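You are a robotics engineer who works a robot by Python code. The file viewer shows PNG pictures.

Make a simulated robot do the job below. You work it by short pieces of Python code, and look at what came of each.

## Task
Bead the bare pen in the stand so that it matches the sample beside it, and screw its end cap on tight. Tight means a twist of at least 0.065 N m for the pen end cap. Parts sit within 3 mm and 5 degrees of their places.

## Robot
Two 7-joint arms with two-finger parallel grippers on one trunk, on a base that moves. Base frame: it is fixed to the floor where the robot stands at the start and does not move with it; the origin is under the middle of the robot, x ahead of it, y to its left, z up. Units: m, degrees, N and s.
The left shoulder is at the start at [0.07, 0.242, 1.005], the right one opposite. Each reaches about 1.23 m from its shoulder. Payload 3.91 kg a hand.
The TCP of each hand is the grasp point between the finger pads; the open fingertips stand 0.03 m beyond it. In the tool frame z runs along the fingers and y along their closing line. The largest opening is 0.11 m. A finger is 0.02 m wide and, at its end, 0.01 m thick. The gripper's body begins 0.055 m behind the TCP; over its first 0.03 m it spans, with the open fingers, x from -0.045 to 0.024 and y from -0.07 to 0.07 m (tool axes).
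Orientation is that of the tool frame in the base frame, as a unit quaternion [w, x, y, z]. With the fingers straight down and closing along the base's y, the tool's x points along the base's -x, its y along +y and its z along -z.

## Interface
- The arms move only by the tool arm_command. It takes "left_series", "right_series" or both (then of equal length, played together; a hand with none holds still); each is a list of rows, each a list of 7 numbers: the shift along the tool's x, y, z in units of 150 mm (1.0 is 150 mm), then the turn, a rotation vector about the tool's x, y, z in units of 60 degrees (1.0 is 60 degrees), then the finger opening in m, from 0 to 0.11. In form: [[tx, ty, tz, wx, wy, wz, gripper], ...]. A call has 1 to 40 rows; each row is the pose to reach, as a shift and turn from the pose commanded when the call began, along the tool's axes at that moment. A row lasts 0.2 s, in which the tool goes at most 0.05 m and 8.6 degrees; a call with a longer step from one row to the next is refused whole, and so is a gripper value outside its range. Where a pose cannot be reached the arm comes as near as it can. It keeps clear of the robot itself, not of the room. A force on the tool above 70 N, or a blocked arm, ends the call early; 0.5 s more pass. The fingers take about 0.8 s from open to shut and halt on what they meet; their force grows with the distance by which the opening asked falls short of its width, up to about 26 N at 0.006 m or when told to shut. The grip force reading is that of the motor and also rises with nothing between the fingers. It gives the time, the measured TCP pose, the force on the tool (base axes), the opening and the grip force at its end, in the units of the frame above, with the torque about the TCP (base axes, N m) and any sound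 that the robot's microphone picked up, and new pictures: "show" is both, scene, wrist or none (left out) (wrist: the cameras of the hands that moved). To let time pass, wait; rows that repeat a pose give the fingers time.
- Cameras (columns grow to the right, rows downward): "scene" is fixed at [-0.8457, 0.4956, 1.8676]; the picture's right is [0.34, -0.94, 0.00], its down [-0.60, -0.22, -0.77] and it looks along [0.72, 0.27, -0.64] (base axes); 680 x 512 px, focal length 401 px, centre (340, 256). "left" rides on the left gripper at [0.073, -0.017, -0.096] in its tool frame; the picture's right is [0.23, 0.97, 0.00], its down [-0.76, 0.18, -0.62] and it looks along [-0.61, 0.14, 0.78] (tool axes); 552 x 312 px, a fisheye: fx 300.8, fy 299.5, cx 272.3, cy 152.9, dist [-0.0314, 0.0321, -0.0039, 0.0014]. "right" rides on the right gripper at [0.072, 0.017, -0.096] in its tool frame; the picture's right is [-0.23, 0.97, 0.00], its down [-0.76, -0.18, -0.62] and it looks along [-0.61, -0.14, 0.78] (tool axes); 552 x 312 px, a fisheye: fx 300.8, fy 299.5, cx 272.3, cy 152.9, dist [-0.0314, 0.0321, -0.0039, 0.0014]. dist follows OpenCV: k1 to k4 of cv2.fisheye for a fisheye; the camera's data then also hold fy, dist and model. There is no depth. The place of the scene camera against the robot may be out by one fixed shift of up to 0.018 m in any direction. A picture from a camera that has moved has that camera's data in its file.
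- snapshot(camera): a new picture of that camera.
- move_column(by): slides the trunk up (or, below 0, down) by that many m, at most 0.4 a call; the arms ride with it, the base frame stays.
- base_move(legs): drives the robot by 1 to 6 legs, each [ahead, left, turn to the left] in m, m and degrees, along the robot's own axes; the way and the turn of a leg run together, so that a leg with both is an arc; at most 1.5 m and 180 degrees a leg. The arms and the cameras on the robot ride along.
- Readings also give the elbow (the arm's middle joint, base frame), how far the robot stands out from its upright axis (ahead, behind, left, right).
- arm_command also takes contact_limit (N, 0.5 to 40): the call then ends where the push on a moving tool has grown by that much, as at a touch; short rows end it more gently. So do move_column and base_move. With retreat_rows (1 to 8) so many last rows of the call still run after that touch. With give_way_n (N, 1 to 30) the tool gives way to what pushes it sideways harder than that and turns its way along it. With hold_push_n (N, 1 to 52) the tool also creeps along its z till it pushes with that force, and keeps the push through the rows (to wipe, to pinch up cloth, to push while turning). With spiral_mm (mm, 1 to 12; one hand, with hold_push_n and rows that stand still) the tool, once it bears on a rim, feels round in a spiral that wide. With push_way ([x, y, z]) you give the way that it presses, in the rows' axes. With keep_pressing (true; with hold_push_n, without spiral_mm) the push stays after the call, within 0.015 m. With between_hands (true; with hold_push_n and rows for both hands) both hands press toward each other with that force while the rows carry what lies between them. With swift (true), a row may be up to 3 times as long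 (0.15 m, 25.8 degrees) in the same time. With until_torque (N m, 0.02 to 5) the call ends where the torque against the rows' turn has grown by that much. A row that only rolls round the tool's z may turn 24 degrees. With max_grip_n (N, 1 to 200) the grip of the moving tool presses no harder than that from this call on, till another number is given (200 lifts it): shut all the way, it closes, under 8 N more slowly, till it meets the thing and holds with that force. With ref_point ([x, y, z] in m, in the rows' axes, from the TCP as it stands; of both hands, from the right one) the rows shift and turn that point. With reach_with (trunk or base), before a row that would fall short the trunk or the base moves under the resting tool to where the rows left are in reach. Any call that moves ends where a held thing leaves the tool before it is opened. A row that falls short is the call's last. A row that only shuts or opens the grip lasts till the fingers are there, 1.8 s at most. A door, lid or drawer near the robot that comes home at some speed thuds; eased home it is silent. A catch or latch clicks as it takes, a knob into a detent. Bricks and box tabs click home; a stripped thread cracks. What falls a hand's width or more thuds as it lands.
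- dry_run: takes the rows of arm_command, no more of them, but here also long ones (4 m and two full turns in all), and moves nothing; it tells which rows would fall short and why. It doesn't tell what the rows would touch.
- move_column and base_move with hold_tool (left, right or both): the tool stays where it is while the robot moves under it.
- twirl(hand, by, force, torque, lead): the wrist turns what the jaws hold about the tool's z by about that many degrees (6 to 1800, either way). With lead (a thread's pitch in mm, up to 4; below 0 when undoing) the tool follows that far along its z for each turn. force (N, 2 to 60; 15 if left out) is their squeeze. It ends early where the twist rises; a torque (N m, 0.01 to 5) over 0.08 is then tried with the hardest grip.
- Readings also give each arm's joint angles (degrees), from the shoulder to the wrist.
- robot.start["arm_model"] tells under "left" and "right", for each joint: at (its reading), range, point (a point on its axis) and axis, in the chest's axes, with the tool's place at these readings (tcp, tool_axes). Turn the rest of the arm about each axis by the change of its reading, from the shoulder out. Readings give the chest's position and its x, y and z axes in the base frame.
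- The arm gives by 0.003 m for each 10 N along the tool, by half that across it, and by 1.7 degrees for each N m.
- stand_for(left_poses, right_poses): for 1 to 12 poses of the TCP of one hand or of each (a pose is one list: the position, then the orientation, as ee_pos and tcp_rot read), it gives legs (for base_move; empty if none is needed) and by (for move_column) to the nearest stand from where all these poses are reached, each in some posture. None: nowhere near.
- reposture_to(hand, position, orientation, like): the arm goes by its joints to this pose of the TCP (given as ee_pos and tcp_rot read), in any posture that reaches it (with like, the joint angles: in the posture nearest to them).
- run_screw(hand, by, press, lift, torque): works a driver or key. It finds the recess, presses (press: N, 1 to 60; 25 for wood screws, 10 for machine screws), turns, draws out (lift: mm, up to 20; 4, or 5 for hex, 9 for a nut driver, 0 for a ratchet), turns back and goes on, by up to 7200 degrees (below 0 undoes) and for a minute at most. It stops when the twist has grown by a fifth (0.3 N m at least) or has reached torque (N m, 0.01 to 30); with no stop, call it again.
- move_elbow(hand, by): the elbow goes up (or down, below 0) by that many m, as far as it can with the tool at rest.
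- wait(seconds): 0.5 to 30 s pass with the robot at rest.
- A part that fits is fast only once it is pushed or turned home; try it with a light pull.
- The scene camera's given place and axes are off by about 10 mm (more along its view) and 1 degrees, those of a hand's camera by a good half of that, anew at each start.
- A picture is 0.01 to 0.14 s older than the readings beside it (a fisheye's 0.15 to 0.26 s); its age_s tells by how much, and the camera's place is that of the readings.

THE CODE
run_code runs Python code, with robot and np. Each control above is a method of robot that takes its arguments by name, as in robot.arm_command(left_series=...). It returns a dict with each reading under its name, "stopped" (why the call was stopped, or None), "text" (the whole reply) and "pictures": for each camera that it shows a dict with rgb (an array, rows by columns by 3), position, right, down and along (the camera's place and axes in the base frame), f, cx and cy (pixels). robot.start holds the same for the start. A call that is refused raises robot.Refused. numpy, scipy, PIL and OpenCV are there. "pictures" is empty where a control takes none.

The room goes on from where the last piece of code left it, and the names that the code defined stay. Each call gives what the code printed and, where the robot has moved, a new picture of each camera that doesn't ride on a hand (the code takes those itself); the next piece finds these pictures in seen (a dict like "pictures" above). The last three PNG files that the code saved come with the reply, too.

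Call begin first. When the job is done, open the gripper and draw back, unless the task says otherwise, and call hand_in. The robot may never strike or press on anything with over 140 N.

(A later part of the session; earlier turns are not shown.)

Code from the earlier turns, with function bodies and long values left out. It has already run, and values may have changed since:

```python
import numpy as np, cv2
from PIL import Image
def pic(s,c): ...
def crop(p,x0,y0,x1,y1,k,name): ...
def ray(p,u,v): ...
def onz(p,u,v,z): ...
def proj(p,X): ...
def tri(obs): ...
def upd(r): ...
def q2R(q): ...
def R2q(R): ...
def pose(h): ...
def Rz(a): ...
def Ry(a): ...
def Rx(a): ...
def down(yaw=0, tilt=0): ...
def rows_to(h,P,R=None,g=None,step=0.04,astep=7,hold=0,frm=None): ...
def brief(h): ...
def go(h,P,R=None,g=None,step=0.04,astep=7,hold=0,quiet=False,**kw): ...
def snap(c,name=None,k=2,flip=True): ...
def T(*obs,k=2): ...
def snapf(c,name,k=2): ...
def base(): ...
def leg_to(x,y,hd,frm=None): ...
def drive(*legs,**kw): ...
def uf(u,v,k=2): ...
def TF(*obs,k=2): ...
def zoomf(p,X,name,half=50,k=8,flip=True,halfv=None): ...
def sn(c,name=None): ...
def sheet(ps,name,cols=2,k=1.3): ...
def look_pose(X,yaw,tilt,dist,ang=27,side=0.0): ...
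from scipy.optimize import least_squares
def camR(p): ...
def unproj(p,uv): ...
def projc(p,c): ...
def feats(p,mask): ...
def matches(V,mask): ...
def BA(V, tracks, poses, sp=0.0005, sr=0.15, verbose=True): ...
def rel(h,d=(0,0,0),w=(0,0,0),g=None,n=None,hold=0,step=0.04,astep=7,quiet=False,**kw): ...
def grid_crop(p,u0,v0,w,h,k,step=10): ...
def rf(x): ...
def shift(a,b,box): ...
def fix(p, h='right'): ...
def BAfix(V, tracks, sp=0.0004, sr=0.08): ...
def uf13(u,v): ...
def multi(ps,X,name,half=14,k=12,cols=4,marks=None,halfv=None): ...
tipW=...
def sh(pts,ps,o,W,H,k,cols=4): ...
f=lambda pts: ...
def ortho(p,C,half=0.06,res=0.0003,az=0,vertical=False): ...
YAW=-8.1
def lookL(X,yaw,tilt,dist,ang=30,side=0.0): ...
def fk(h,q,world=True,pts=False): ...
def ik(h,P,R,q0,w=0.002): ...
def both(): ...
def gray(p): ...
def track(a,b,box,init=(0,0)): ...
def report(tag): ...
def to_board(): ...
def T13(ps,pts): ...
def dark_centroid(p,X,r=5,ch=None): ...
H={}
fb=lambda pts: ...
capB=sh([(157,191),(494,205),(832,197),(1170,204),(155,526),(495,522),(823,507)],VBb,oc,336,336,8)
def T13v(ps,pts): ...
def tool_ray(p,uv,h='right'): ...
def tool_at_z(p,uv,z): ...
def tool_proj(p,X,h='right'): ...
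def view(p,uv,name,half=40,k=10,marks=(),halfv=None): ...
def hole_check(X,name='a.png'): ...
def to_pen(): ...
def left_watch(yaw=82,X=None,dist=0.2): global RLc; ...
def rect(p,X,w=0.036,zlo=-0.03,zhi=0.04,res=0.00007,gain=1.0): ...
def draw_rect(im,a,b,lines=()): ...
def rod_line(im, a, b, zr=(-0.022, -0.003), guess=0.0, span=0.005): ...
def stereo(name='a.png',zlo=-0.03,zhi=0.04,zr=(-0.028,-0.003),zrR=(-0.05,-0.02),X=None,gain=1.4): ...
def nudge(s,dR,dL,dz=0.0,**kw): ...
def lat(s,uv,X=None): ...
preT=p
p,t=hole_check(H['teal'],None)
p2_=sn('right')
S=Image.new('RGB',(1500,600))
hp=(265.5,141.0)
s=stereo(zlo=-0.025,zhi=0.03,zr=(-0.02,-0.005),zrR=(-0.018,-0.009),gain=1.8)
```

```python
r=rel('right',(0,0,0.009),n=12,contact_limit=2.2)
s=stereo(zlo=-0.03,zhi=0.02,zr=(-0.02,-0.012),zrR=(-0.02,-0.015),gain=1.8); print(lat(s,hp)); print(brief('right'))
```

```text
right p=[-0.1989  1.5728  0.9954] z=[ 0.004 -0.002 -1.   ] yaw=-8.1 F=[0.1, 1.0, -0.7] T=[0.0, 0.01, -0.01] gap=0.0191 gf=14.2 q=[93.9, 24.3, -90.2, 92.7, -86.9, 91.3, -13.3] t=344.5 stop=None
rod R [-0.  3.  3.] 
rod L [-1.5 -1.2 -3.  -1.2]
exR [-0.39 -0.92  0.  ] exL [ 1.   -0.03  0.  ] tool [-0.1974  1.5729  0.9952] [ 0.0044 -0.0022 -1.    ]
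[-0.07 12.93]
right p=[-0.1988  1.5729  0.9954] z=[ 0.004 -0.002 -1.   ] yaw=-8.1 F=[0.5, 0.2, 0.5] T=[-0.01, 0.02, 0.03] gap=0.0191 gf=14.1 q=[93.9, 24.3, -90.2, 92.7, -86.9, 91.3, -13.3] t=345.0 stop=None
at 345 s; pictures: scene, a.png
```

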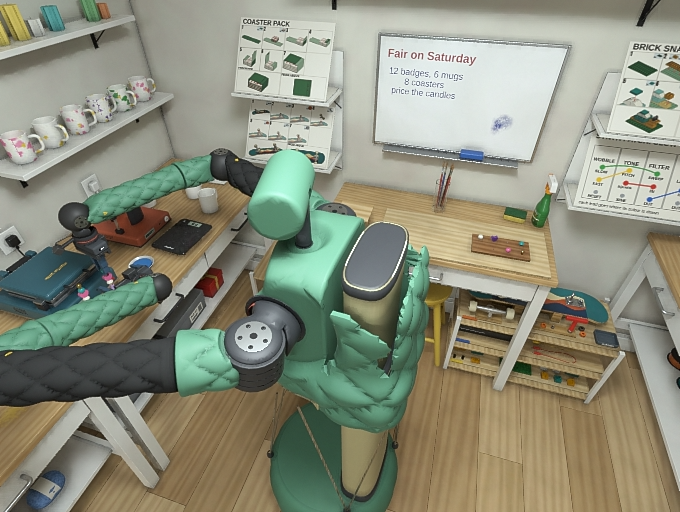

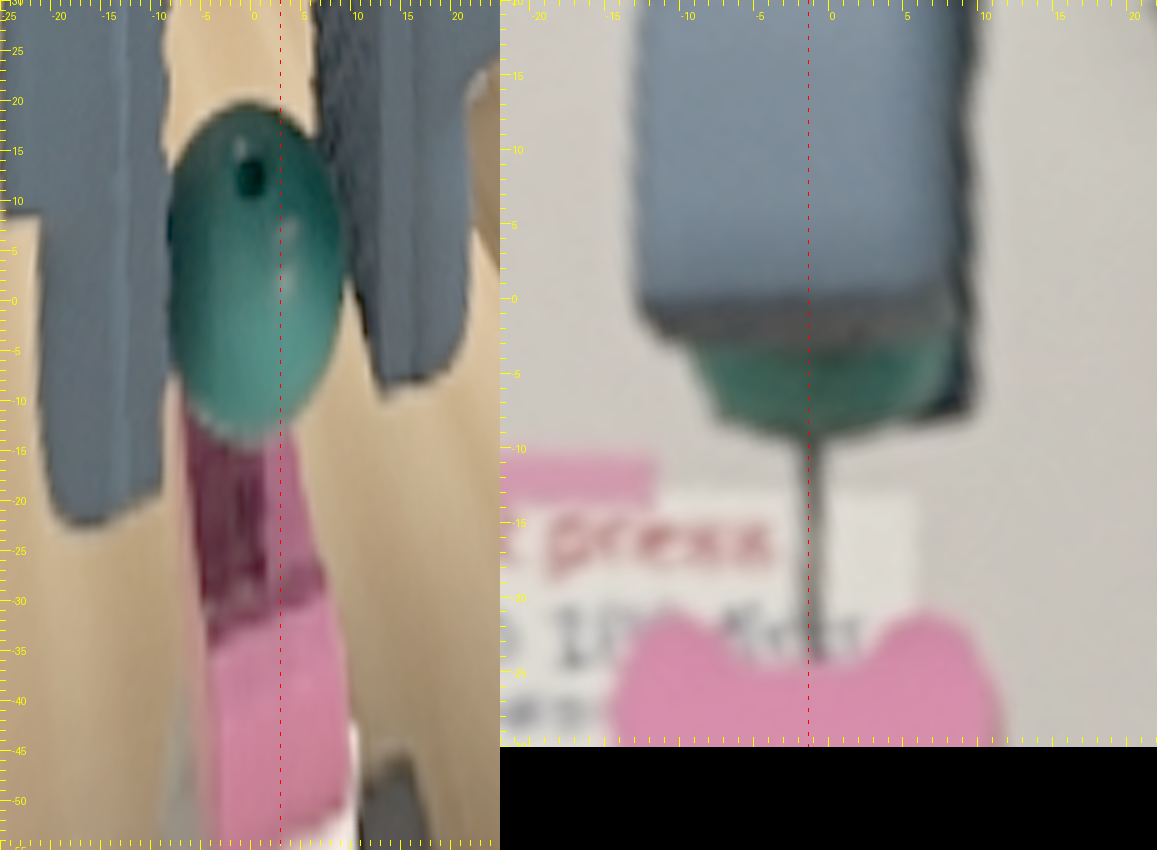

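```python
nudge(s,0,-0.4,-15,contact_limit=2.5)
s=stereo(zlo=-0.04,zhi=0.01,zr=(-0.02,-0.012),zrR=(-0.005,0),gain=1.8); print(lat(s,hp)); print(brief('right'))
```

```text
move [-0.4   0.17]
right p=[-0.1996  1.5733  0.9788] z=[ 0.004 -0.002 -1.   ] yaw=-8.1 F=[-0.8, -0.5, -0.2] T=[-0.03, -0.01, -0.02] gap=0.0191 gf=15.0 q=[93.0, 24.2, -90.7, 92.7, -87.8, 90.5, -13.2] t=346.8 stop=None
rod R [-0.7 -0.   2.6] 
rod L [5.9 5.3 4.3 5.7]
exR [-0.38 -0.92  0.  ] exL [ 1.   -0.03  0.  ] tool [-0.1984  1.5731  0.9787] [ 0.0036 -0.0017 -1.    ]
[ 0.07 -4.99]
right p=[-0.1995  1.5733  0.9791] z=[ 0.004 -0.002 -1.   ] yaw=-8.1 F=[0.0, 0.4, 0.0] T=[-0.02, 0.02, 0.02] gap=0.0191 gf=14.5 q=[93.0, 24.2, -90.7, 92.7, -87.7, 90.5, -13.2] t=347.3 stop=None
at 347 s; pictures: scene, a.png
```

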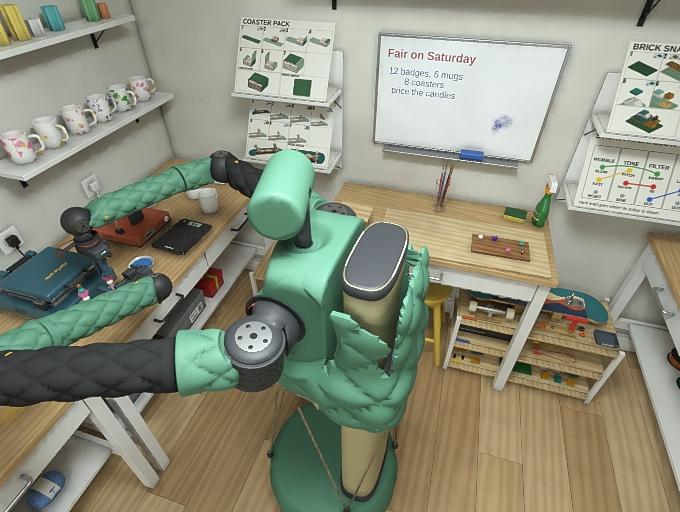

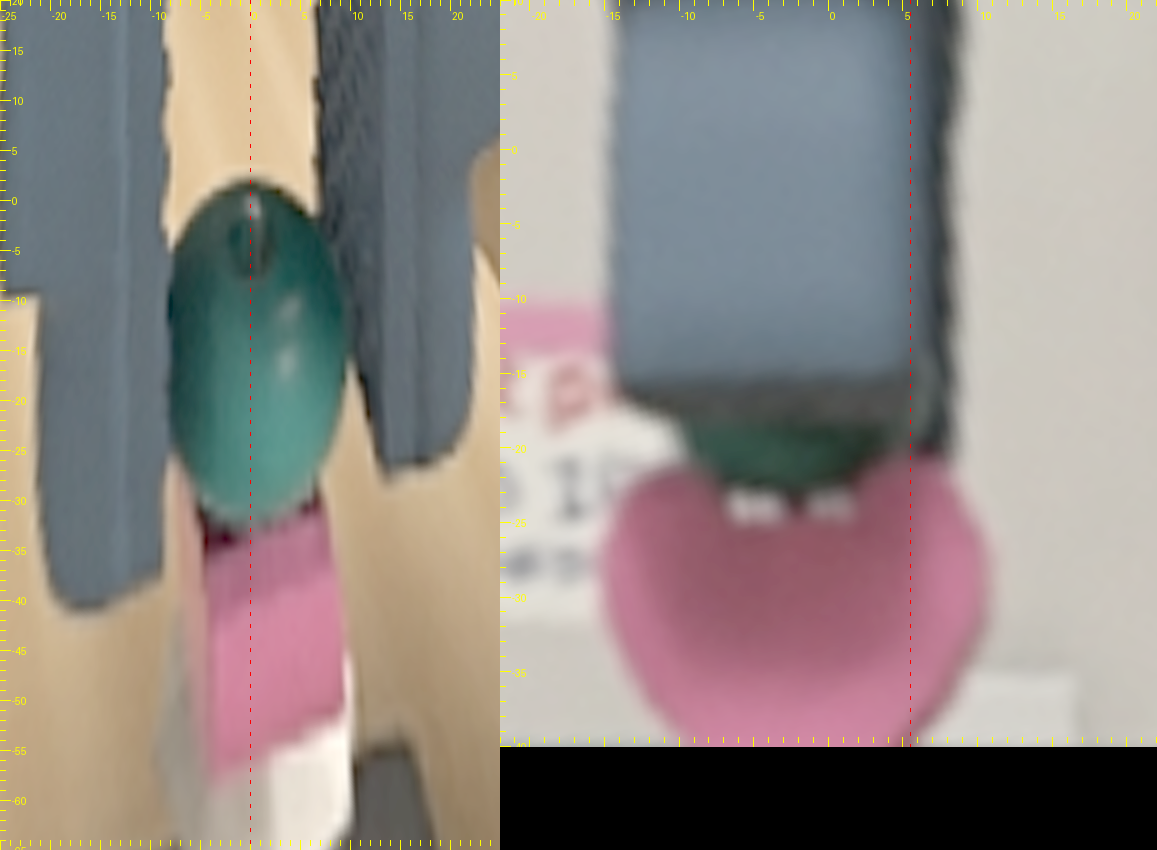

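```python
rel('right',(0,0,0.0013),n=3,contact_limit=2.5)
rel('right',g=0.0,hold=2,max_grip_n=4)
rel('right',g=0.024,hold=1)
rel('right',g=0.034,hold=1)
rel('right',(0,0,-0.035),step=0.01,contact_limit=4)
s=stereo(zlo=-0.065,zhi=0.01,zr=(-0.008,-0.004),zrR=(-0.005,0),gain=1.5)
Image.fromarray(s['l']['rgb'][::-1,::-1]).resize((1104,624),Image.BICUBIC).save('b.png')
Image.fromarray(ortho(s['r'],[tipW[0],tipW[1],0.945],0.025,0.00007,az=YAW)).save('c.png')
```

```text
right p=[-0.1984  1.5733  0.9793] z=[ 0.004 -0.002 -1.   ] yaw=-8.1 F=[0.8, -0.5, 0.6] T=[0.01, 0.02, 0.01] gap=0.0191 gf=14.4 q=[92.9, 24.3, -90.7, 92.8, -87.8, 90.5, -13.2] t=348.4 stop=None
right p=[-0.1982  1.5742  0.9789] z=[-0.002 -0.002 -1.   ] yaw=-8.1 F=[-0.7, -0.8, -0.4] T=[0.01, -0.01, 0.05] gap=0.0192 gf=5.3 q=[92.9, 24.4, -90.6, 92.8, -87.8, 90.3, -13.3] t=349.3 stop=None
right p=[-0.1987  1.5743  0.9771] z=[-0.    -0.004 -1.   ] yaw=-8.1 F=[-0.1, 0.2, 0.3] T=[0.03, 0.01, 0.02] gap=0.0243 gf=0.0 q=[92.9, 24.3, -90.6, 92.6, -87.7, 90.4, -13.4] t=350.1 stop=None
right p=[-0.199   1.5739  0.9771] z=[-0.    -0.002 -1.   ] yaw=-8.1 F=[0.0, 0.4, -0.8] T=[-0.02, 0.01, 0.01] gap=0.0342 gf=0.1 q=[92.9, 24.3, -90.6, 92.8, -87.9, 90.3, -13.3] t=350.9 stop=None
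right p=[-0.1983  1.5734  1.0143] z=[-0.    -0.002 -1.   ] yaw=-8.1 F=[-0.7, -0.1, -0.1] T=[-0.02, 0.02, 0.0] gap=0.0342 gf=0.1 q=[94.6, 24.3, -89.3, 92.4, -86.2, 92.3, -13.5] t=352.7 stop=None
rod R [0.6 1.2 1.1] 
rod L [-1.2 -1.3]
exR [-0.39 -0.92  0.  ] exL [ 1.   -0.03  0.  ] tool [-0.1974  1.5733  1.0137] [ 1.0e-04 -1.5e-03 -1.0e+00]
at 353 s; pictures: scene, a.png, b.png, c.png
```

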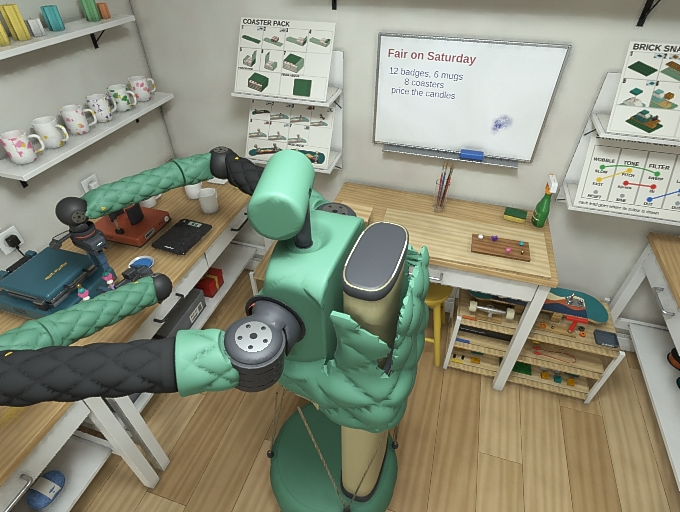

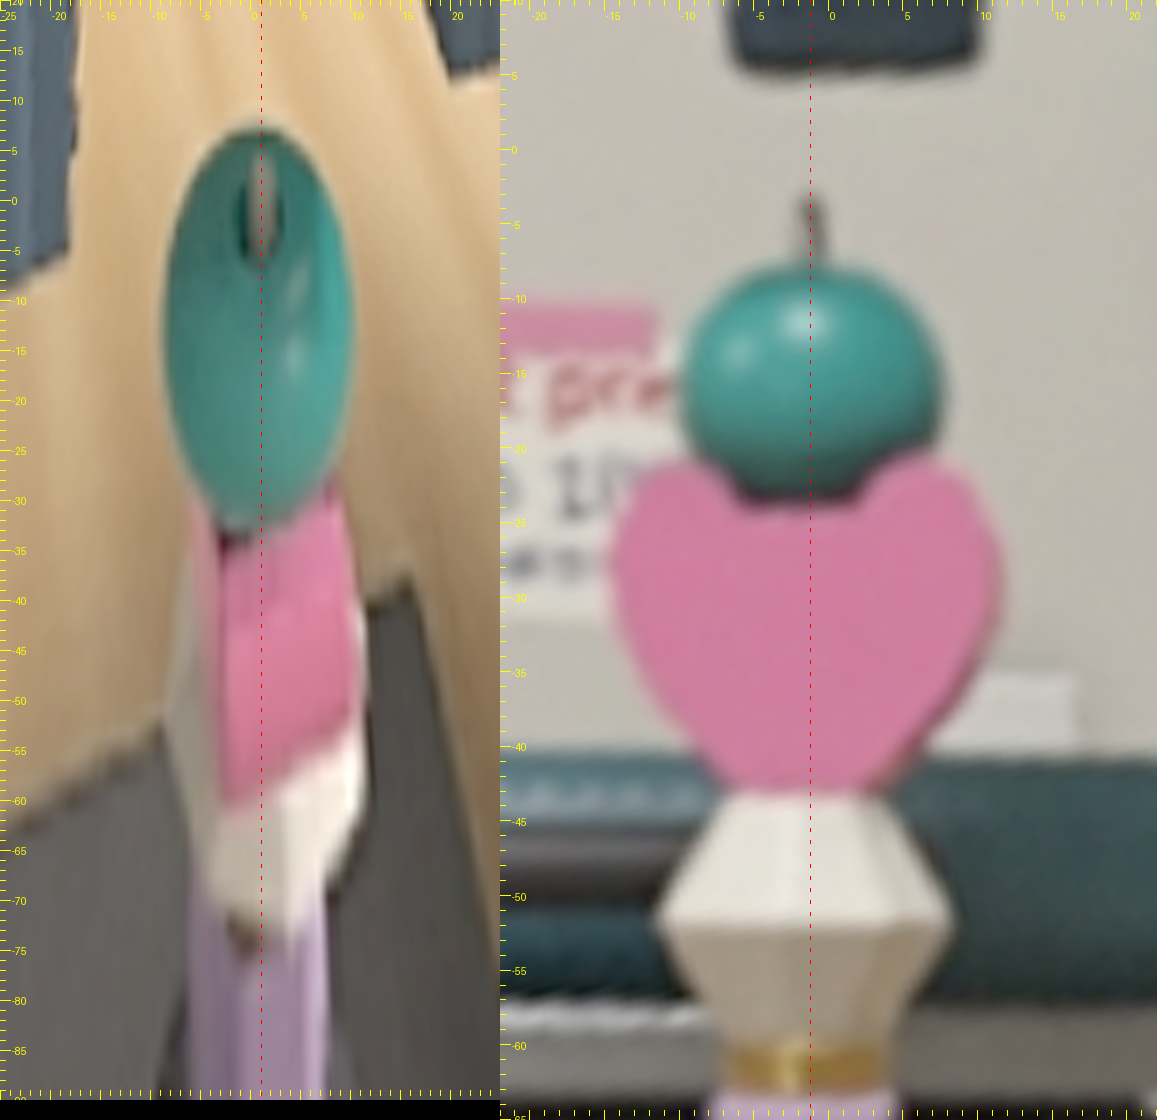

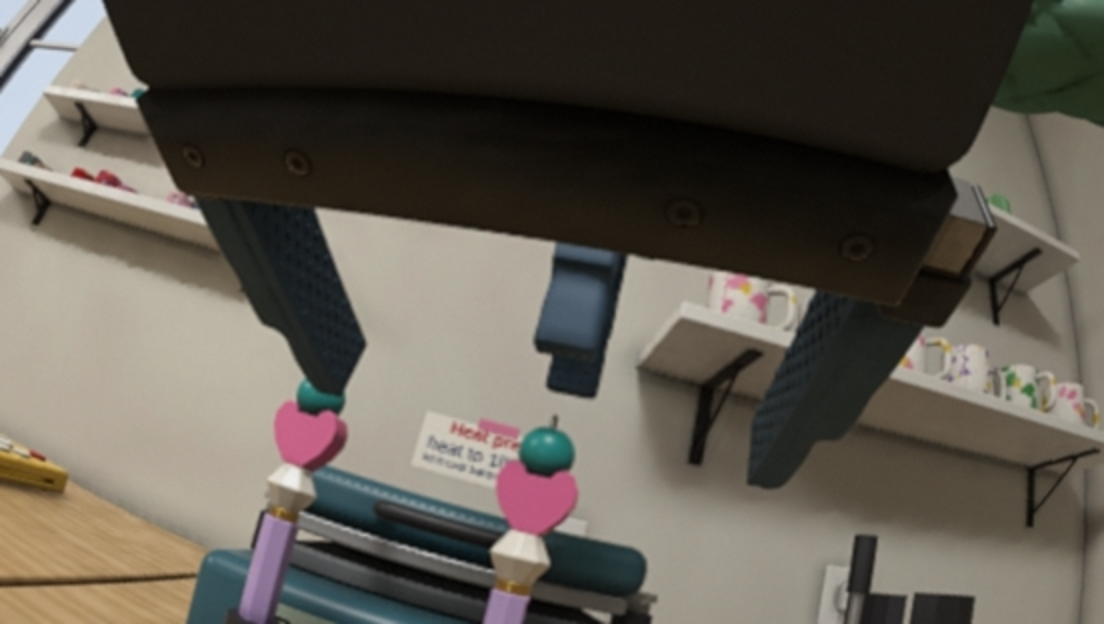

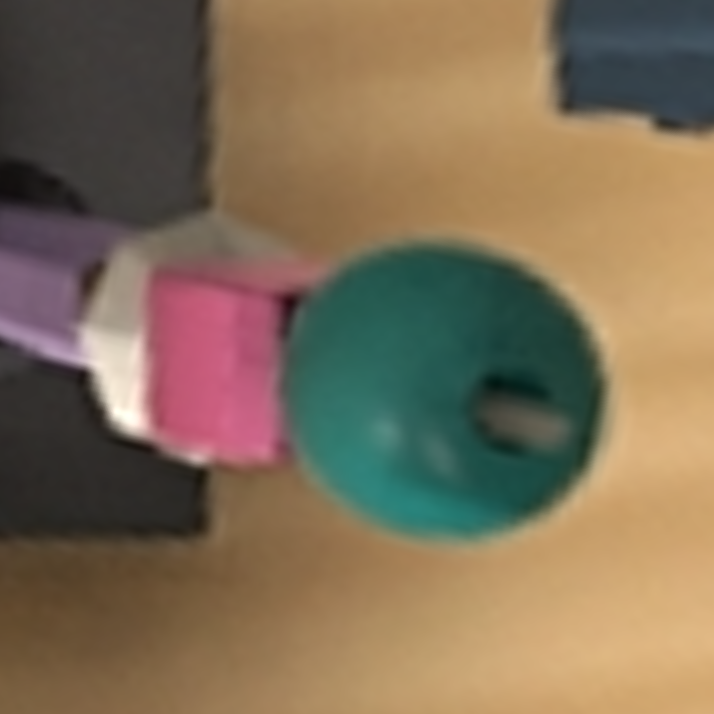

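```python
to_board()
YC=-20.0
go('right',[0.577,0.23,0.95],down(YC),g=0.03)
go('right',[capB[0],capB[1],0.885],down(YC),step=0.015)
def circle_fit(p,uv,r,rs=2.5):
    img=cv2.GaussianBlur(p['rgb'].astype(np.float32),(0,0),0.5); c=np.array(uv,float)
    for it in range(4):
        A=np.radians(np.arange(0,360,6)); rr=np.arange(r-rs,r+rs,0.1)
        U=(c[0]+np.cos(A)[:,None]*rr).astype(np.float32); V=(c[1]+np.sin(A)[:,None]*rr).astype(np.float32)
        prof=cv2.remap(img,U,V,cv2.INTER_CUBIC); g=np.linalg.norm(np.gradient(prof,axis=1),axis=2); g=cv2.blur(g,(7,1))
        k=g.argmax(1); pts=c+np.c_[np.cos(A),np.sin(A)]*rr[k][:,None]
        f=least_squares(lambda x:np.linalg.norm(pts-x[:2],axis=1)-x[2],[*c,r],loss='cauchy',f_scale=0.3); c=f.x[:2]; r=f.x[2]; rs=max(1.5,rs*0.8)
    return c,r,pts
def cap_check(name='a.png'):
    p=fix(sn('right')); uv=proj(p,capB); r=0.0065/np.linalg.norm(capB-p['position'])*300
    c,r,pts=circle_fit(p,uv,r,3.5); P,R=p['tool']; t=R.T@(onz(p,*c,capB[2])-P)
    print('pred',np.round(uv,1),'seen',np.round(c,2),round(r,2),'in tool',np.round(t*1e3,2),np.round(R[:,2],4))
    view(p,c,name,half=40,k=10,marks=[c]+list(pts)); return p,t
p,t=cap_check()
```

```text
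left p=[-0.2055  1.4617  1.0237] z=[ 0.139  0.956 -0.257] yaw=81.6 F=[-0.6, 0.3, 0.2] T=[-0.01, 0.02, 0.02] gap=0.1099 gf=0.0 q=[103.7, 35.2, -113.1, 133.8, 10.9, -84.0, 107.2] t=354.1 stop=None
left p=[-0.5503  1.4442  1.1684] z=[ 0.127  0.958 -0.258] yaw=82.4 F=[0.3, 0.7, -0.2] T=[-0.01, 0.03, 0.01] gap=0.1099 gf=0.0 q=[123.4, 82.5, -114.2, 137.3, 31.4, -49.2, 72.4] t=357.2 stop=None
right p=[-0.2016  1.5728  1.1296] z=[-0.    -0.002 -1.   ] yaw=-8.1 F=[0.9, -0.4, 1.1] T=[-0.02, -0.01, 0.0] gap=0.0342 gf=0.0 q=[101.1, 23.4, -86.0, 89.5, -80.2, 98.1, -14.6] t=358.3 stop=None
right p=[-0.0277  1.4     1.15  ] z=[-0.    -0.003 -1.   ] yaw=89.9 F=[1.1, -0.3, 0.6] T=[0.0, 0.03, 0.03] gap=0.0342 gf=0.1 q=[101.0, 46.7, -79.5, 118.7, -74.6, 102.3, -105.5] t=362.3 stop=None
base [-0.1822  0.4788 90.    ] None [0.723, 0.27, 0.862, 0.694] 364.4
base [-0.1776  0.4753 -0.5   ] None [0.72, 0.27, 0.862, 0.694] 368.6
base [-0.0795  0.485   0.    ] None [0.721, 0.27, 0.862, 0.694] 370.6
right p=[0.5749 0.2313 0.9493] z=[ 0.004  0.001 -1.   ] yaw=-19.7 F=[0.2, 0.1, -0.3] T=[-0.01, -0.01, 0.01] gap=0.0308 gf=0.1 q=[89.0, 58.5, -88.9, 121.2, -90.9, 90.1, -97.3] t=372.8 stop=None
right p=[0.5788 0.2296 0.886 ] z=[-0.    -0.002 -1.   ] yaw=-20.3 F=[0.9, 0.2, 0.3] T=[0.01, 0.02, 0.03] gap=0.0308 gf=0.1 q=[84.3, 58.1, -90.8, 120.1, -95.8, 86.5, -97.2] t=374.2 stop=None
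pred [265.1  98.1] seen [263.2   99.36] 12.14 in tool [ 2.79 -1.55 53.42] [ 9.0e-04 -1.3e-03 -1.0e+00]
at 375 s; pictures: scene, a.png
```

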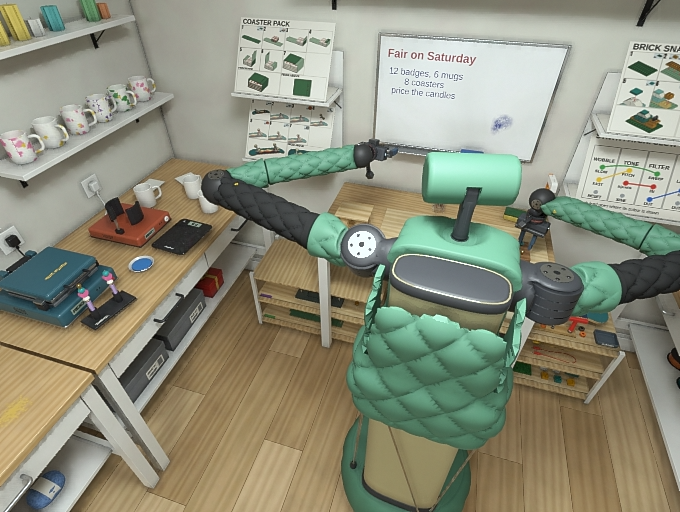

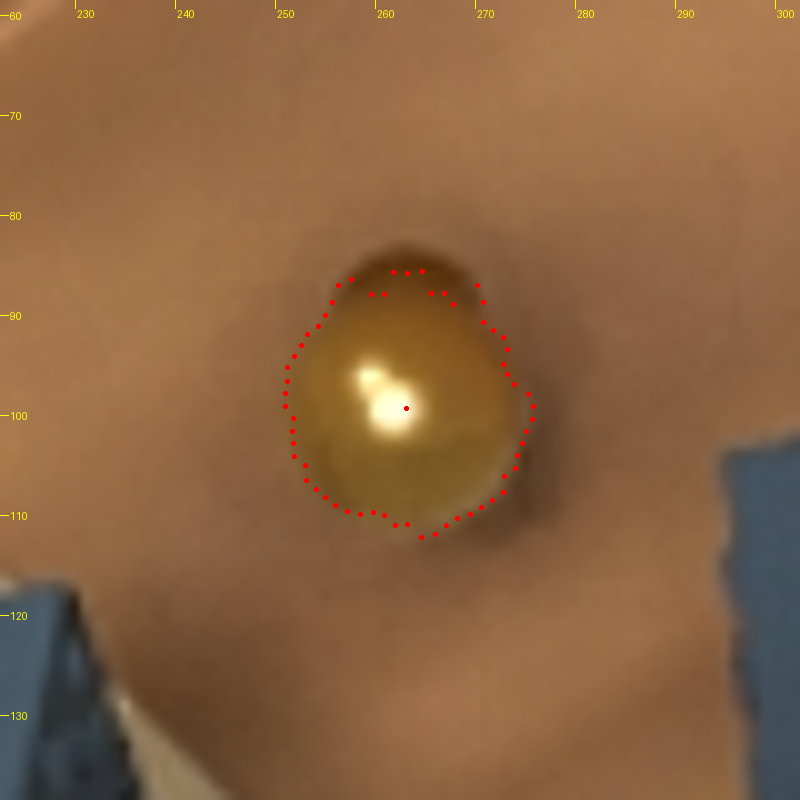

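```python
rel('right',(0.0027,-0.0016,0.005),step=0.005)
rel('right',(0,0,0.022),step=0.005,contact_limit=4,g=0.022)
p,t=cap_check()
```

```text
right p=[0.5754 0.2297 0.8797] z=[-0.    -0.002 -1.   ] yaw=-20.3 F=[0.5, 0.1, 0.9] T=[0.0, -0.05, 0.0] gap=0.0308 gf=0.0 q=[83.9, 58.2, -91.0, 120.5, -96.2, 86.2, -96.9] t=375.4 stop=None
right p=[0.5767 0.23   0.8597] z=[-0.003 -0.008 -1.   ] yaw=-20.3 F=[0.1, -1.2, 0.0] T=[0.0, -0.01, -0.01] gap=0.0236 gf=0.0 q=[82.4, 57.8, -91.6, 119.9, -97.8, 85.2, -96.9] t=377.1 stop=None
pred [267.2 132.5] seen [266.32 130.72] 13.99 in tool [-0.47 -0.15 26.4 ] [-0.0038  0.0024 -1.    ]
at 378 s; pictures: scene, a.png
```

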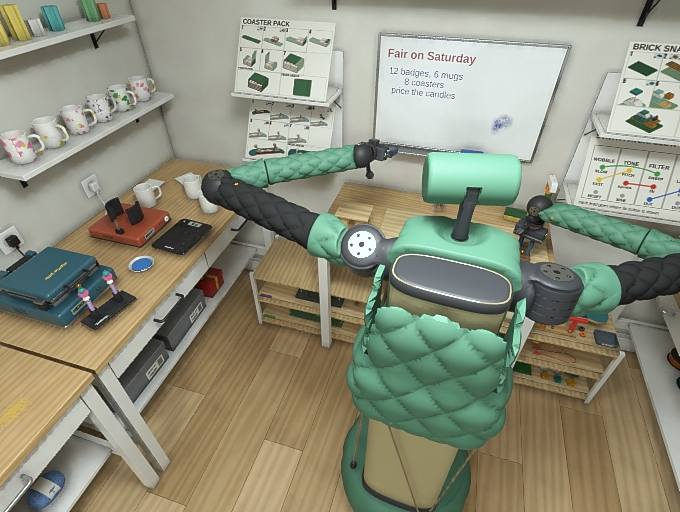

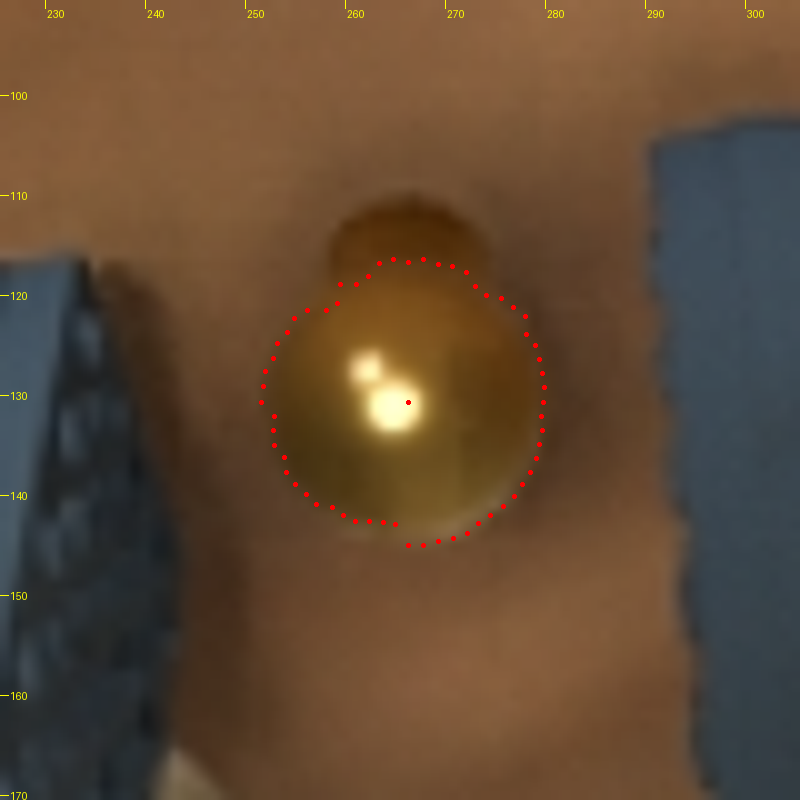

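```python
preC=p
rel('right',g=0.0,hold=4,max_grip_n=5)
rel('right',g=0.0,hold=3,max_grip_n=20)
p,t=cap_check(None)
rel('right',(0,0,-0.012),step=0.0015,contact_limit=5)
rel('right',(0,0,-0.08),step=0.03)
p2_=sn('right')
S=Image.new('RGB',(1500,600))
for i,q in enumerate([preC,p,p2_]):
    q=dict(q); q['rgb']=(255*(q['rgb']/255.)**0.6).astype(np.uint8); S.paste(view(q,(266,128),None,half=25,halfv=30,k=10),(500*i,0))
S.save('a.png')
```

```text
right p=[0.5745 0.2302 0.859 ] z=[-0.006 -0.001 -1.   ] yaw=-20.4 F=[0.3, -1.0, 1.3] T=[-0.05, 0.01, 0.0] gap=0.0131 gf=5.8 q=[82.3, 57.9, -91.5, 119.8, -97.6, 85.1, -97.1] t=379.6 stop=None
right p=[0.5761 0.2296 0.8587] z=[ 0.  0. -1.] yaw=-20.3 F=[-0.6, 0.8, 0.0] T=[0.04, 0.06, 0.0] gap=0.0125 gf=16.6 q=[82.2, 58.0, -91.5, 120.0, -97.9, 84.8, -97.1] t=380.5 stop=None
pred [266.4 129.8] seen [264.32 129.95] 13.61 in tool [ 0.21 -0.99 26.36] [ 3.e-04  1.e-03 -1.e+00]
right p=[0.5763 0.2293 0.8697] z=[ 0.002 -0.    -1.   ] yaw=-20.3 F=[0.4, -0.6, 0.4] T=[0.02, 0.01, 0.02] gap=0.0125 gf=16.2 q=[82.9, 58.2, -90.9, 120.4, -97.2, 85.6, -96.9] t=382.9 stop=None
right p=[0.5779 0.2295 0.9515] z=[ 0.  0. -1.] yaw=-20.3 F=[-0.7, 1.1, -0.1] T=[-0.01, 0.0, 0.02] gap=0.0125 gf=16.6 q=[87.3, 58.5, -87.2, 120.9, -91.3, 90.9, -97.1] t=384.1 stop=None
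at 385 s; pictures: scene, a.png
```

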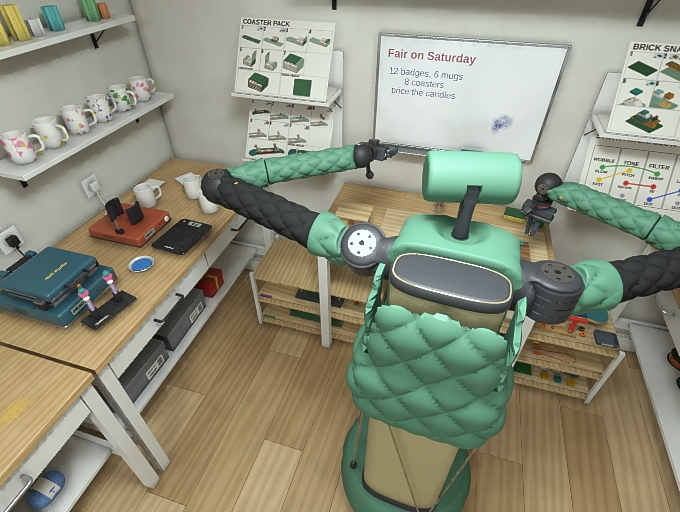

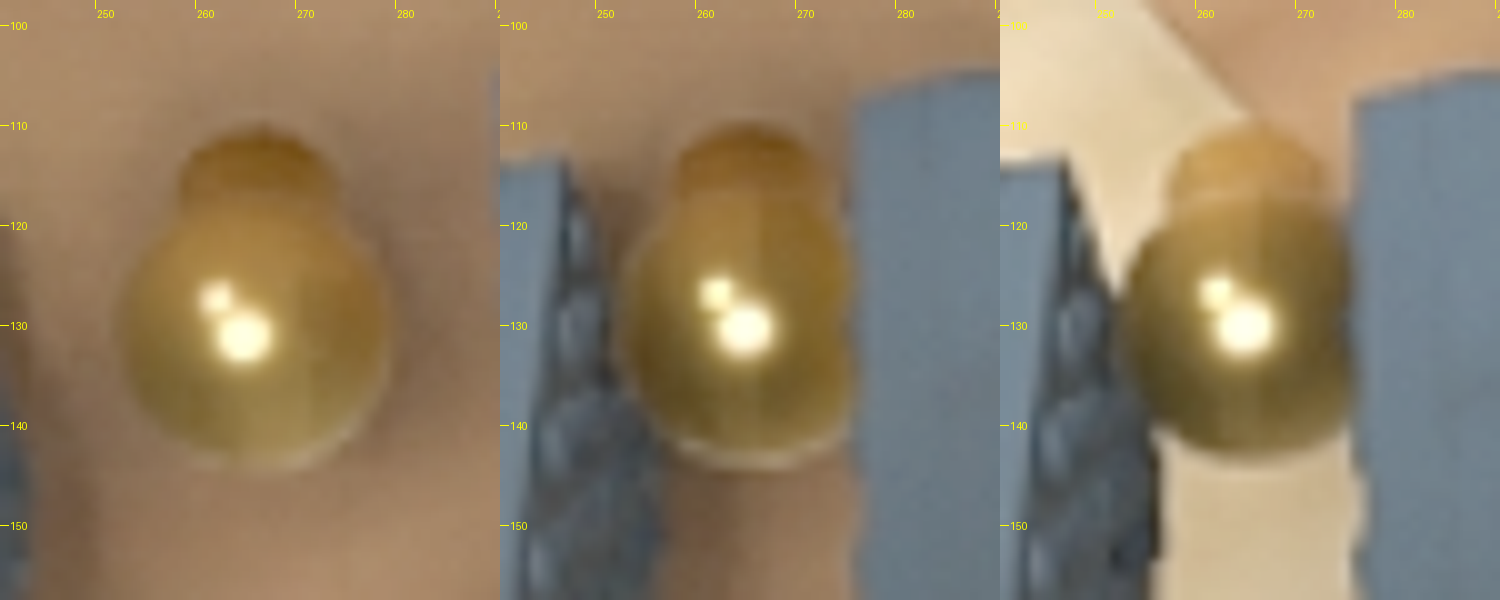

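```python
go('right',[0.55,0.32,1.15],down(-70))
to_pen()
go('right',[tipW[0],tipW[1],1.10],down(YAW))
left_watch(82)
go('right',[tipW[0],tipW[1],1.04],down(YAW),step=0.02)
go('right',[tipW[0],tipW[1],1.02],down(YAW),step=0.005,contact_limit=3)
hp=(265.3,116.5); bp=(265.9,130.0)
s=stereo(zlo=-0.025,zhi=0.035,zr=(-0.008,-0.004),zrR=(-0.004,0.0),gain=1.6); print(lat(s,hp),lat(s,bp),s['xR']*1e3)
```

```text
right p=[0.5483 0.3208 1.1485] z=[-0.002 -0.003 -1.   ] yaw=-70.0 F=[0.2, -0.1, 0.6] T=[-0.03, 0.02, 0.01] gap=0.0125 gf=16.3 q=[102.4, 48.8, -81.5, 119.7, -74.2, 101.3, -36.6] t=386.6 stop=None
base [-0.1818  0.4795  0.3   ] None [0.721, 0.27, 0.862, 0.707] 388.4
base [-0.1849  0.479  91.9   ] None [0.72, 0.27, 0.863, 0.706] 392.5
base [-0.1735  0.7705 89.9   ] None [0.718, 0.27, 0.863, 0.707] 395.6
right p=[-0.1991  1.5725  1.0977] z=[ 0.002 -0.002 -1.   ] yaw=-8.3 F=[-1.2, 0.1, 0.5] T=[0.01, -0.01, 0.02] gap=0.0125 gf=16.7 q=[99.9, 23.2, -87.7, 90.6, -81.0, 95.8, -13.8] t=397.5 stop=None
left p=[-0.2055  1.4546  1.0207] z=[ 0.142  0.957 -0.254] yaw=81.5 F=[-0.7, 0.1, 1.0] T=[0.0, -0.01, 0.01] gap=0.1099 gf=0.1 q=[103.0, 36.1, -113.9, 135.3, 9.4, -85.0, 107.7] t=400.6 stop=None
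left p=[-0.206   1.4905  0.9613] z=[ 0.13   0.956 -0.264] yaw=82.2 F=[-0.2, -0.5, -0.3] T=[-0.01, -0.01, 0.0] gap=0.1099 gf=0.1 q=[98.7, 35.0, -116.4, 129.5, 4.4, -81.7, 109.6] t=401.6 stop=None
right p=[-0.1993  1.5727  1.0408] z=[ 0.     0.004 -1.   ] yaw=-8.1 F=[-0.7, -0.4, -0.3] T=[0.02, 0.0, 0.0] gap=0.0125 gf=16.5 q=[96.8, 23.5, -89.4, 92.2, -84.3, 92.7, -13.1] t=402.7 stop=None
right p=[-0.1975  1.5737  1.0217] z=[-0.005 -0.012 -1.   ] yaw=-8.0 F=[-0.9, -0.3, -1.0] T=[-0.02, 0.01, 0.03] gap=0.0125 gf=16.4 q=[95.5, 23.6, -89.8, 92.1, -84.8, 91.9, -13.3] t=404.8 stop=None
rod R [1.1 1.1] 
rod L [-3.8 -2.4]
exR [-0.4  -0.92  0.  ] exL [ 1.   -0.03  0.  ] tool [-0.1971  1.5731  1.0217] [-0.0052 -0.0101 -0.9999]
[ 0.39 18.3 ] [-0.23 30.61] 1.0999999999998407
at 405 s; pictures: scene, a.png
```

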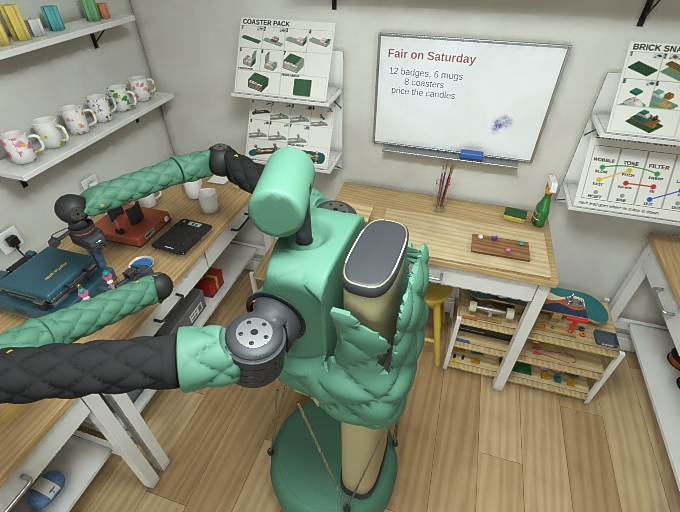

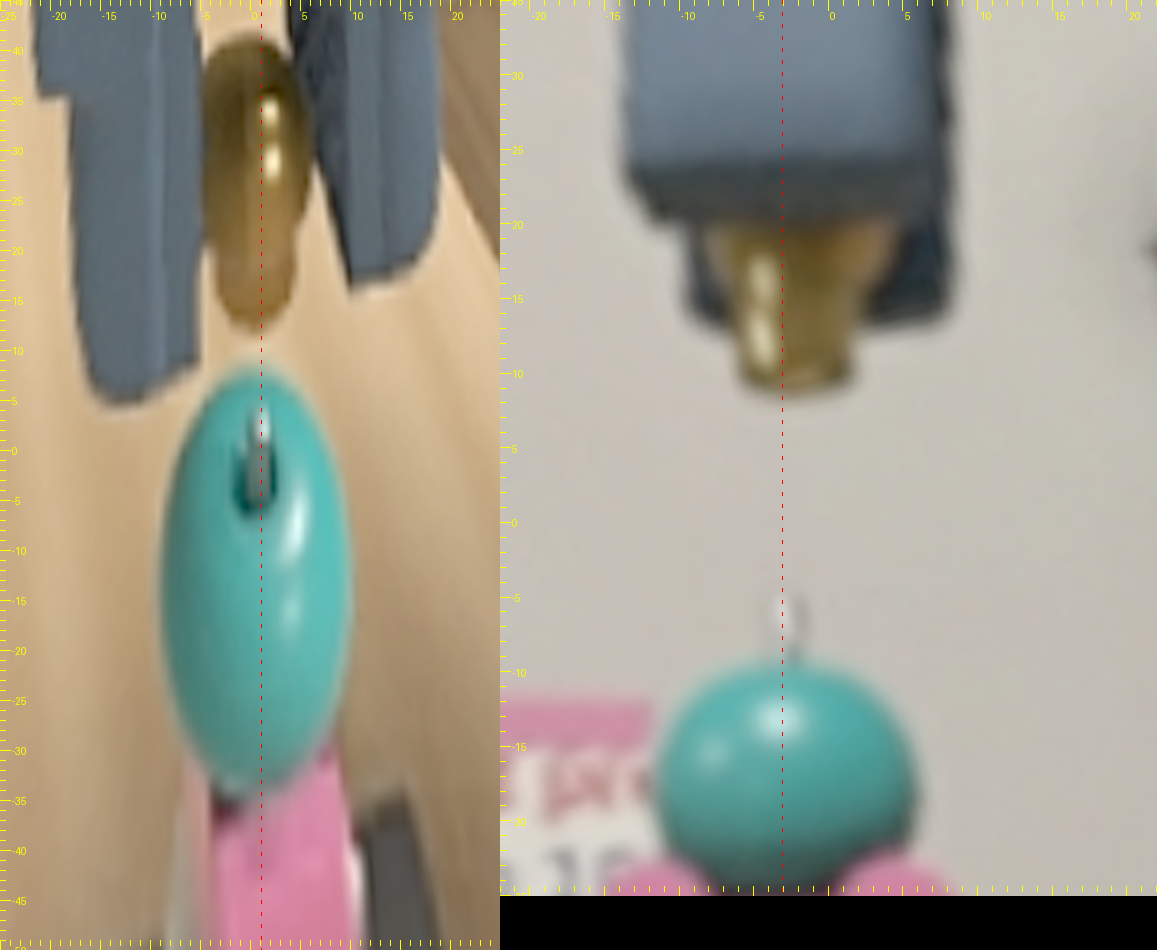

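```python
def level(s,frac=1.0,zref=0.039):
    R=s['r']['tool'][1]; z=R[:,2]; w=np.cross(z,[0,0,-1.])*frac
    return rel('right',(0,0,0),w=np.degrees(R.T@w),n=2,ref_point=[0,0,zref])
level(s,0.9)
nudge(s,0.6,-0.7,-10,contact_limit=3)
s=stereo(zlo=-0.025,zhi=0.025,zr=(-0.008,-0.004),zrR=(-0.004,0.0),gain=1.6); print(lat(s,hp),lat(s,bp),s['xR']*1e3)
```

```text
right p=[-0.1987  1.5743  1.0205] z=[ 0.  0. -1.] yaw=-8.0 F=[0.1, -0.3, -1.0] T=[-0.02, -0.03, -0.01] gap=0.0125 gf=16.4 q=[95.7, 23.5, -90.0, 92.3, -85.3, 91.8, -13.1] t=405.8 stop=None
move [-0.71 -0.35]
right p=[-0.1992  1.5739  1.0111] z=[ 0.002 -0.    -1.   ] yaw=-8.0 F=[0.8, 0.9, 0.6] T=[0.0, -0.03, 0.03] gap=0.0125 gf=16.9 q=[95.1, 23.5, -90.3, 92.5, -85.9, 91.3, -13.0] t=407.2 stop=None
rod R [0.2 0.1] 
rod L [-2.7 -2.9]
exR [-0.39 -0.92  0.  ] exL [ 1.   -0.03  0.  ] tool [-0.1981  1.5734  1.0107] [ 9.e-04  7.e-04 -1.e+00]
[0.04 5.75] [-0.43 18.2 ] 0.14999999999984642
at 408 s; pictures: scene, a.png
```

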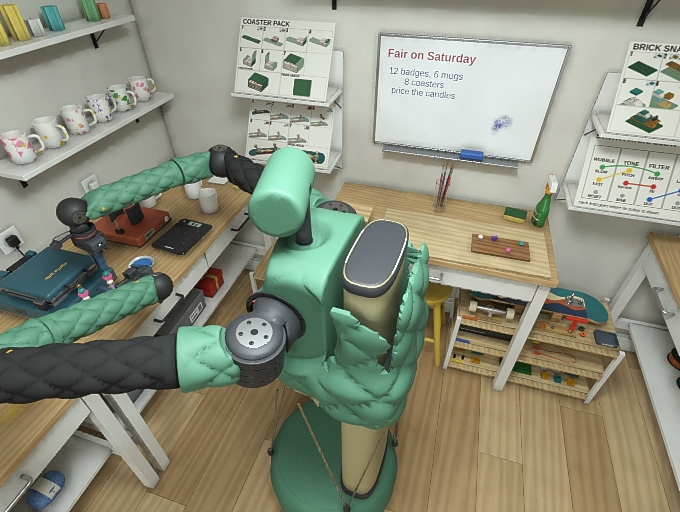

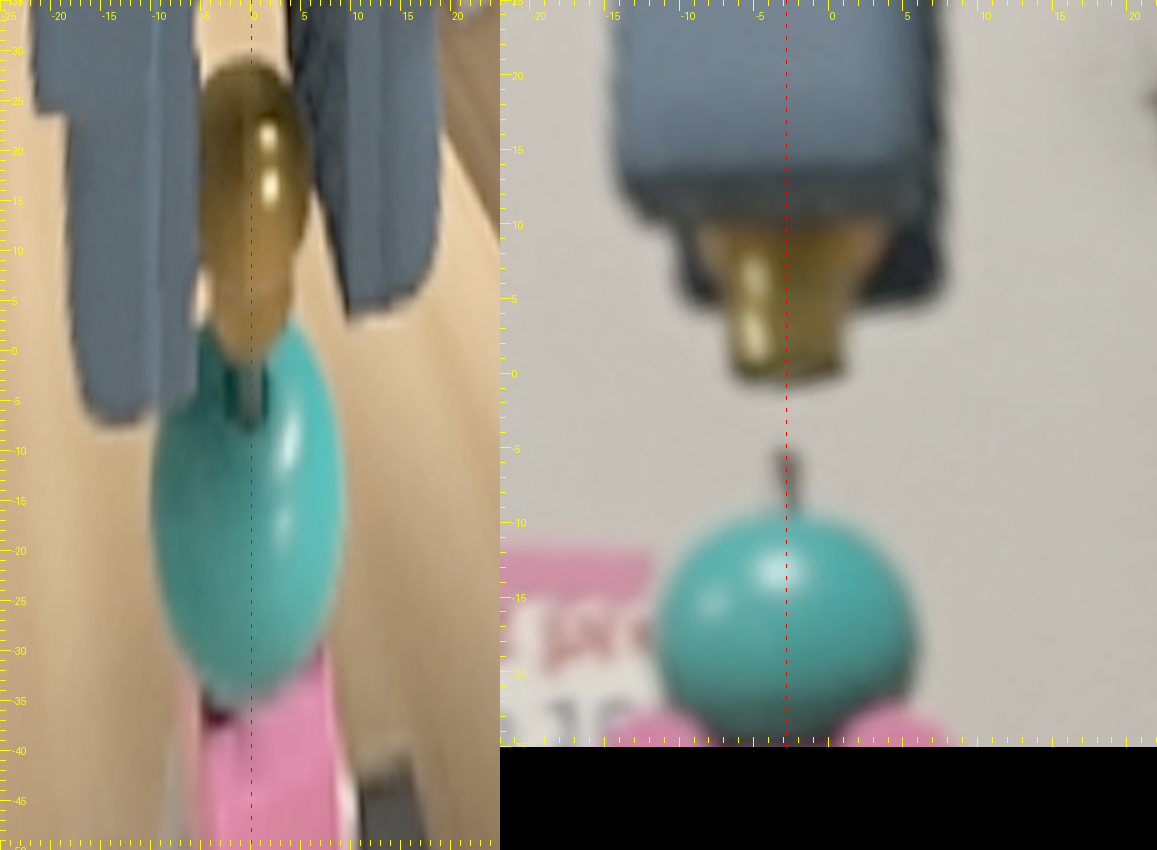

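```python
r=rel('right',(0,0,0.009),n=18,contact_limit=2.2)
s=stereo(zlo=-0.025,zhi=0.02,zr=(-0.008,-0.004),zrR=(-0.004,0.0),gain=1.6); print(lat(s,hp),lat(s,bp)); print(brief('right'))
r=upd(robot.wait(seconds=2)); print(r['text'])
```

```text
right p=[-0.1995  1.5756  1.0014] z=[ 0.002  0.002 -1.   ] yaw=-8.0 F=[0.7, -0.2, -0.5] T=[0.05, 0.01, 0.02] gap=0.0126 gf=16.9 q=[94.6, 23.5, -90.6, 92.5, -86.4, 90.9, -13.0] t=411.6 stop=None
rod R [2.3 3. ] 
rod L [-5.8 -5.5]
exR [-0.4  -0.92  0.  ] exL [ 1.   -0.03  0.  ] tool [-0.1981  1.5748  1.0013] [ 7.0e-04  2.2e-03 -1.0e+00]
[-1.28 -4.63] [-1.74  7.92]
right p=[-0.1996  1.5755  1.0014] z=[ 0.002  0.002 -1.   ] yaw=-8.0 F=[1.4, 0.3, -1.1] T=[0.04, 0.0, -0.03] gap=0.0125 gf=16.6 q=[94.6, 23.5, -90.6, 92.5, -86.4, 90.8, -13.0] t=412.1 stop=None
clock: 414.1
left_ee_pos: [-0.2057, 1.4908, 0.9617]
left_tcp_rot: [0.458, -0.523, 0.599, 0.398]
left_ft_force: [-0.2, 0.5, -0.1]
left_mean force: [0.07, 0.05, 0.17]
left_ft_torque: [0.01, 0.05, 0.01]
left_finger_gap: 0.1099
left_finger_force: 0.0
left_joint angles: [98.8, 35.0, -116.4, 129.5, 4.4, -81.7, 109.5]
left_elbow: [-0.6966, 1.3009, 1.2018]
right_ee_pos: [-0.1996, 1.5755, 1.0015]
right_tcp_rot: [0.001, 0.07, 0.998, 0.001]
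right_ft_force: [-0.1, -0.1, -0.1]
right_mean force: [0.02, 0.12, -0.47]
right_ft_torque: [0.01, 0.01, 0.02]
right_finger_gap: 0.0125
right_finger_force: 17.1
right_joint angles: [94.6, 23.5, -90.6, 92.5, -86.4, 90.8, -13.0]
right_elbow: [0.2532, 1.3482, 1.1889]
trunk travel left (down, up): [-0.593, 0.347]
robot x, y, heading: [-0.1736, 0.7701, 89.9]
stands out: [0.864, 0.27, 0.619, 0.501]
chest position: [-0.1711, 0.7808, 1.1479]
chest axes: [[0.0003, 0.9999, -0.0107], [-1.0, 0.0003, -0.0008], [-0.0008, 0.0107, 0.9999]]
at 414 s; pictures: scene, a.png
```

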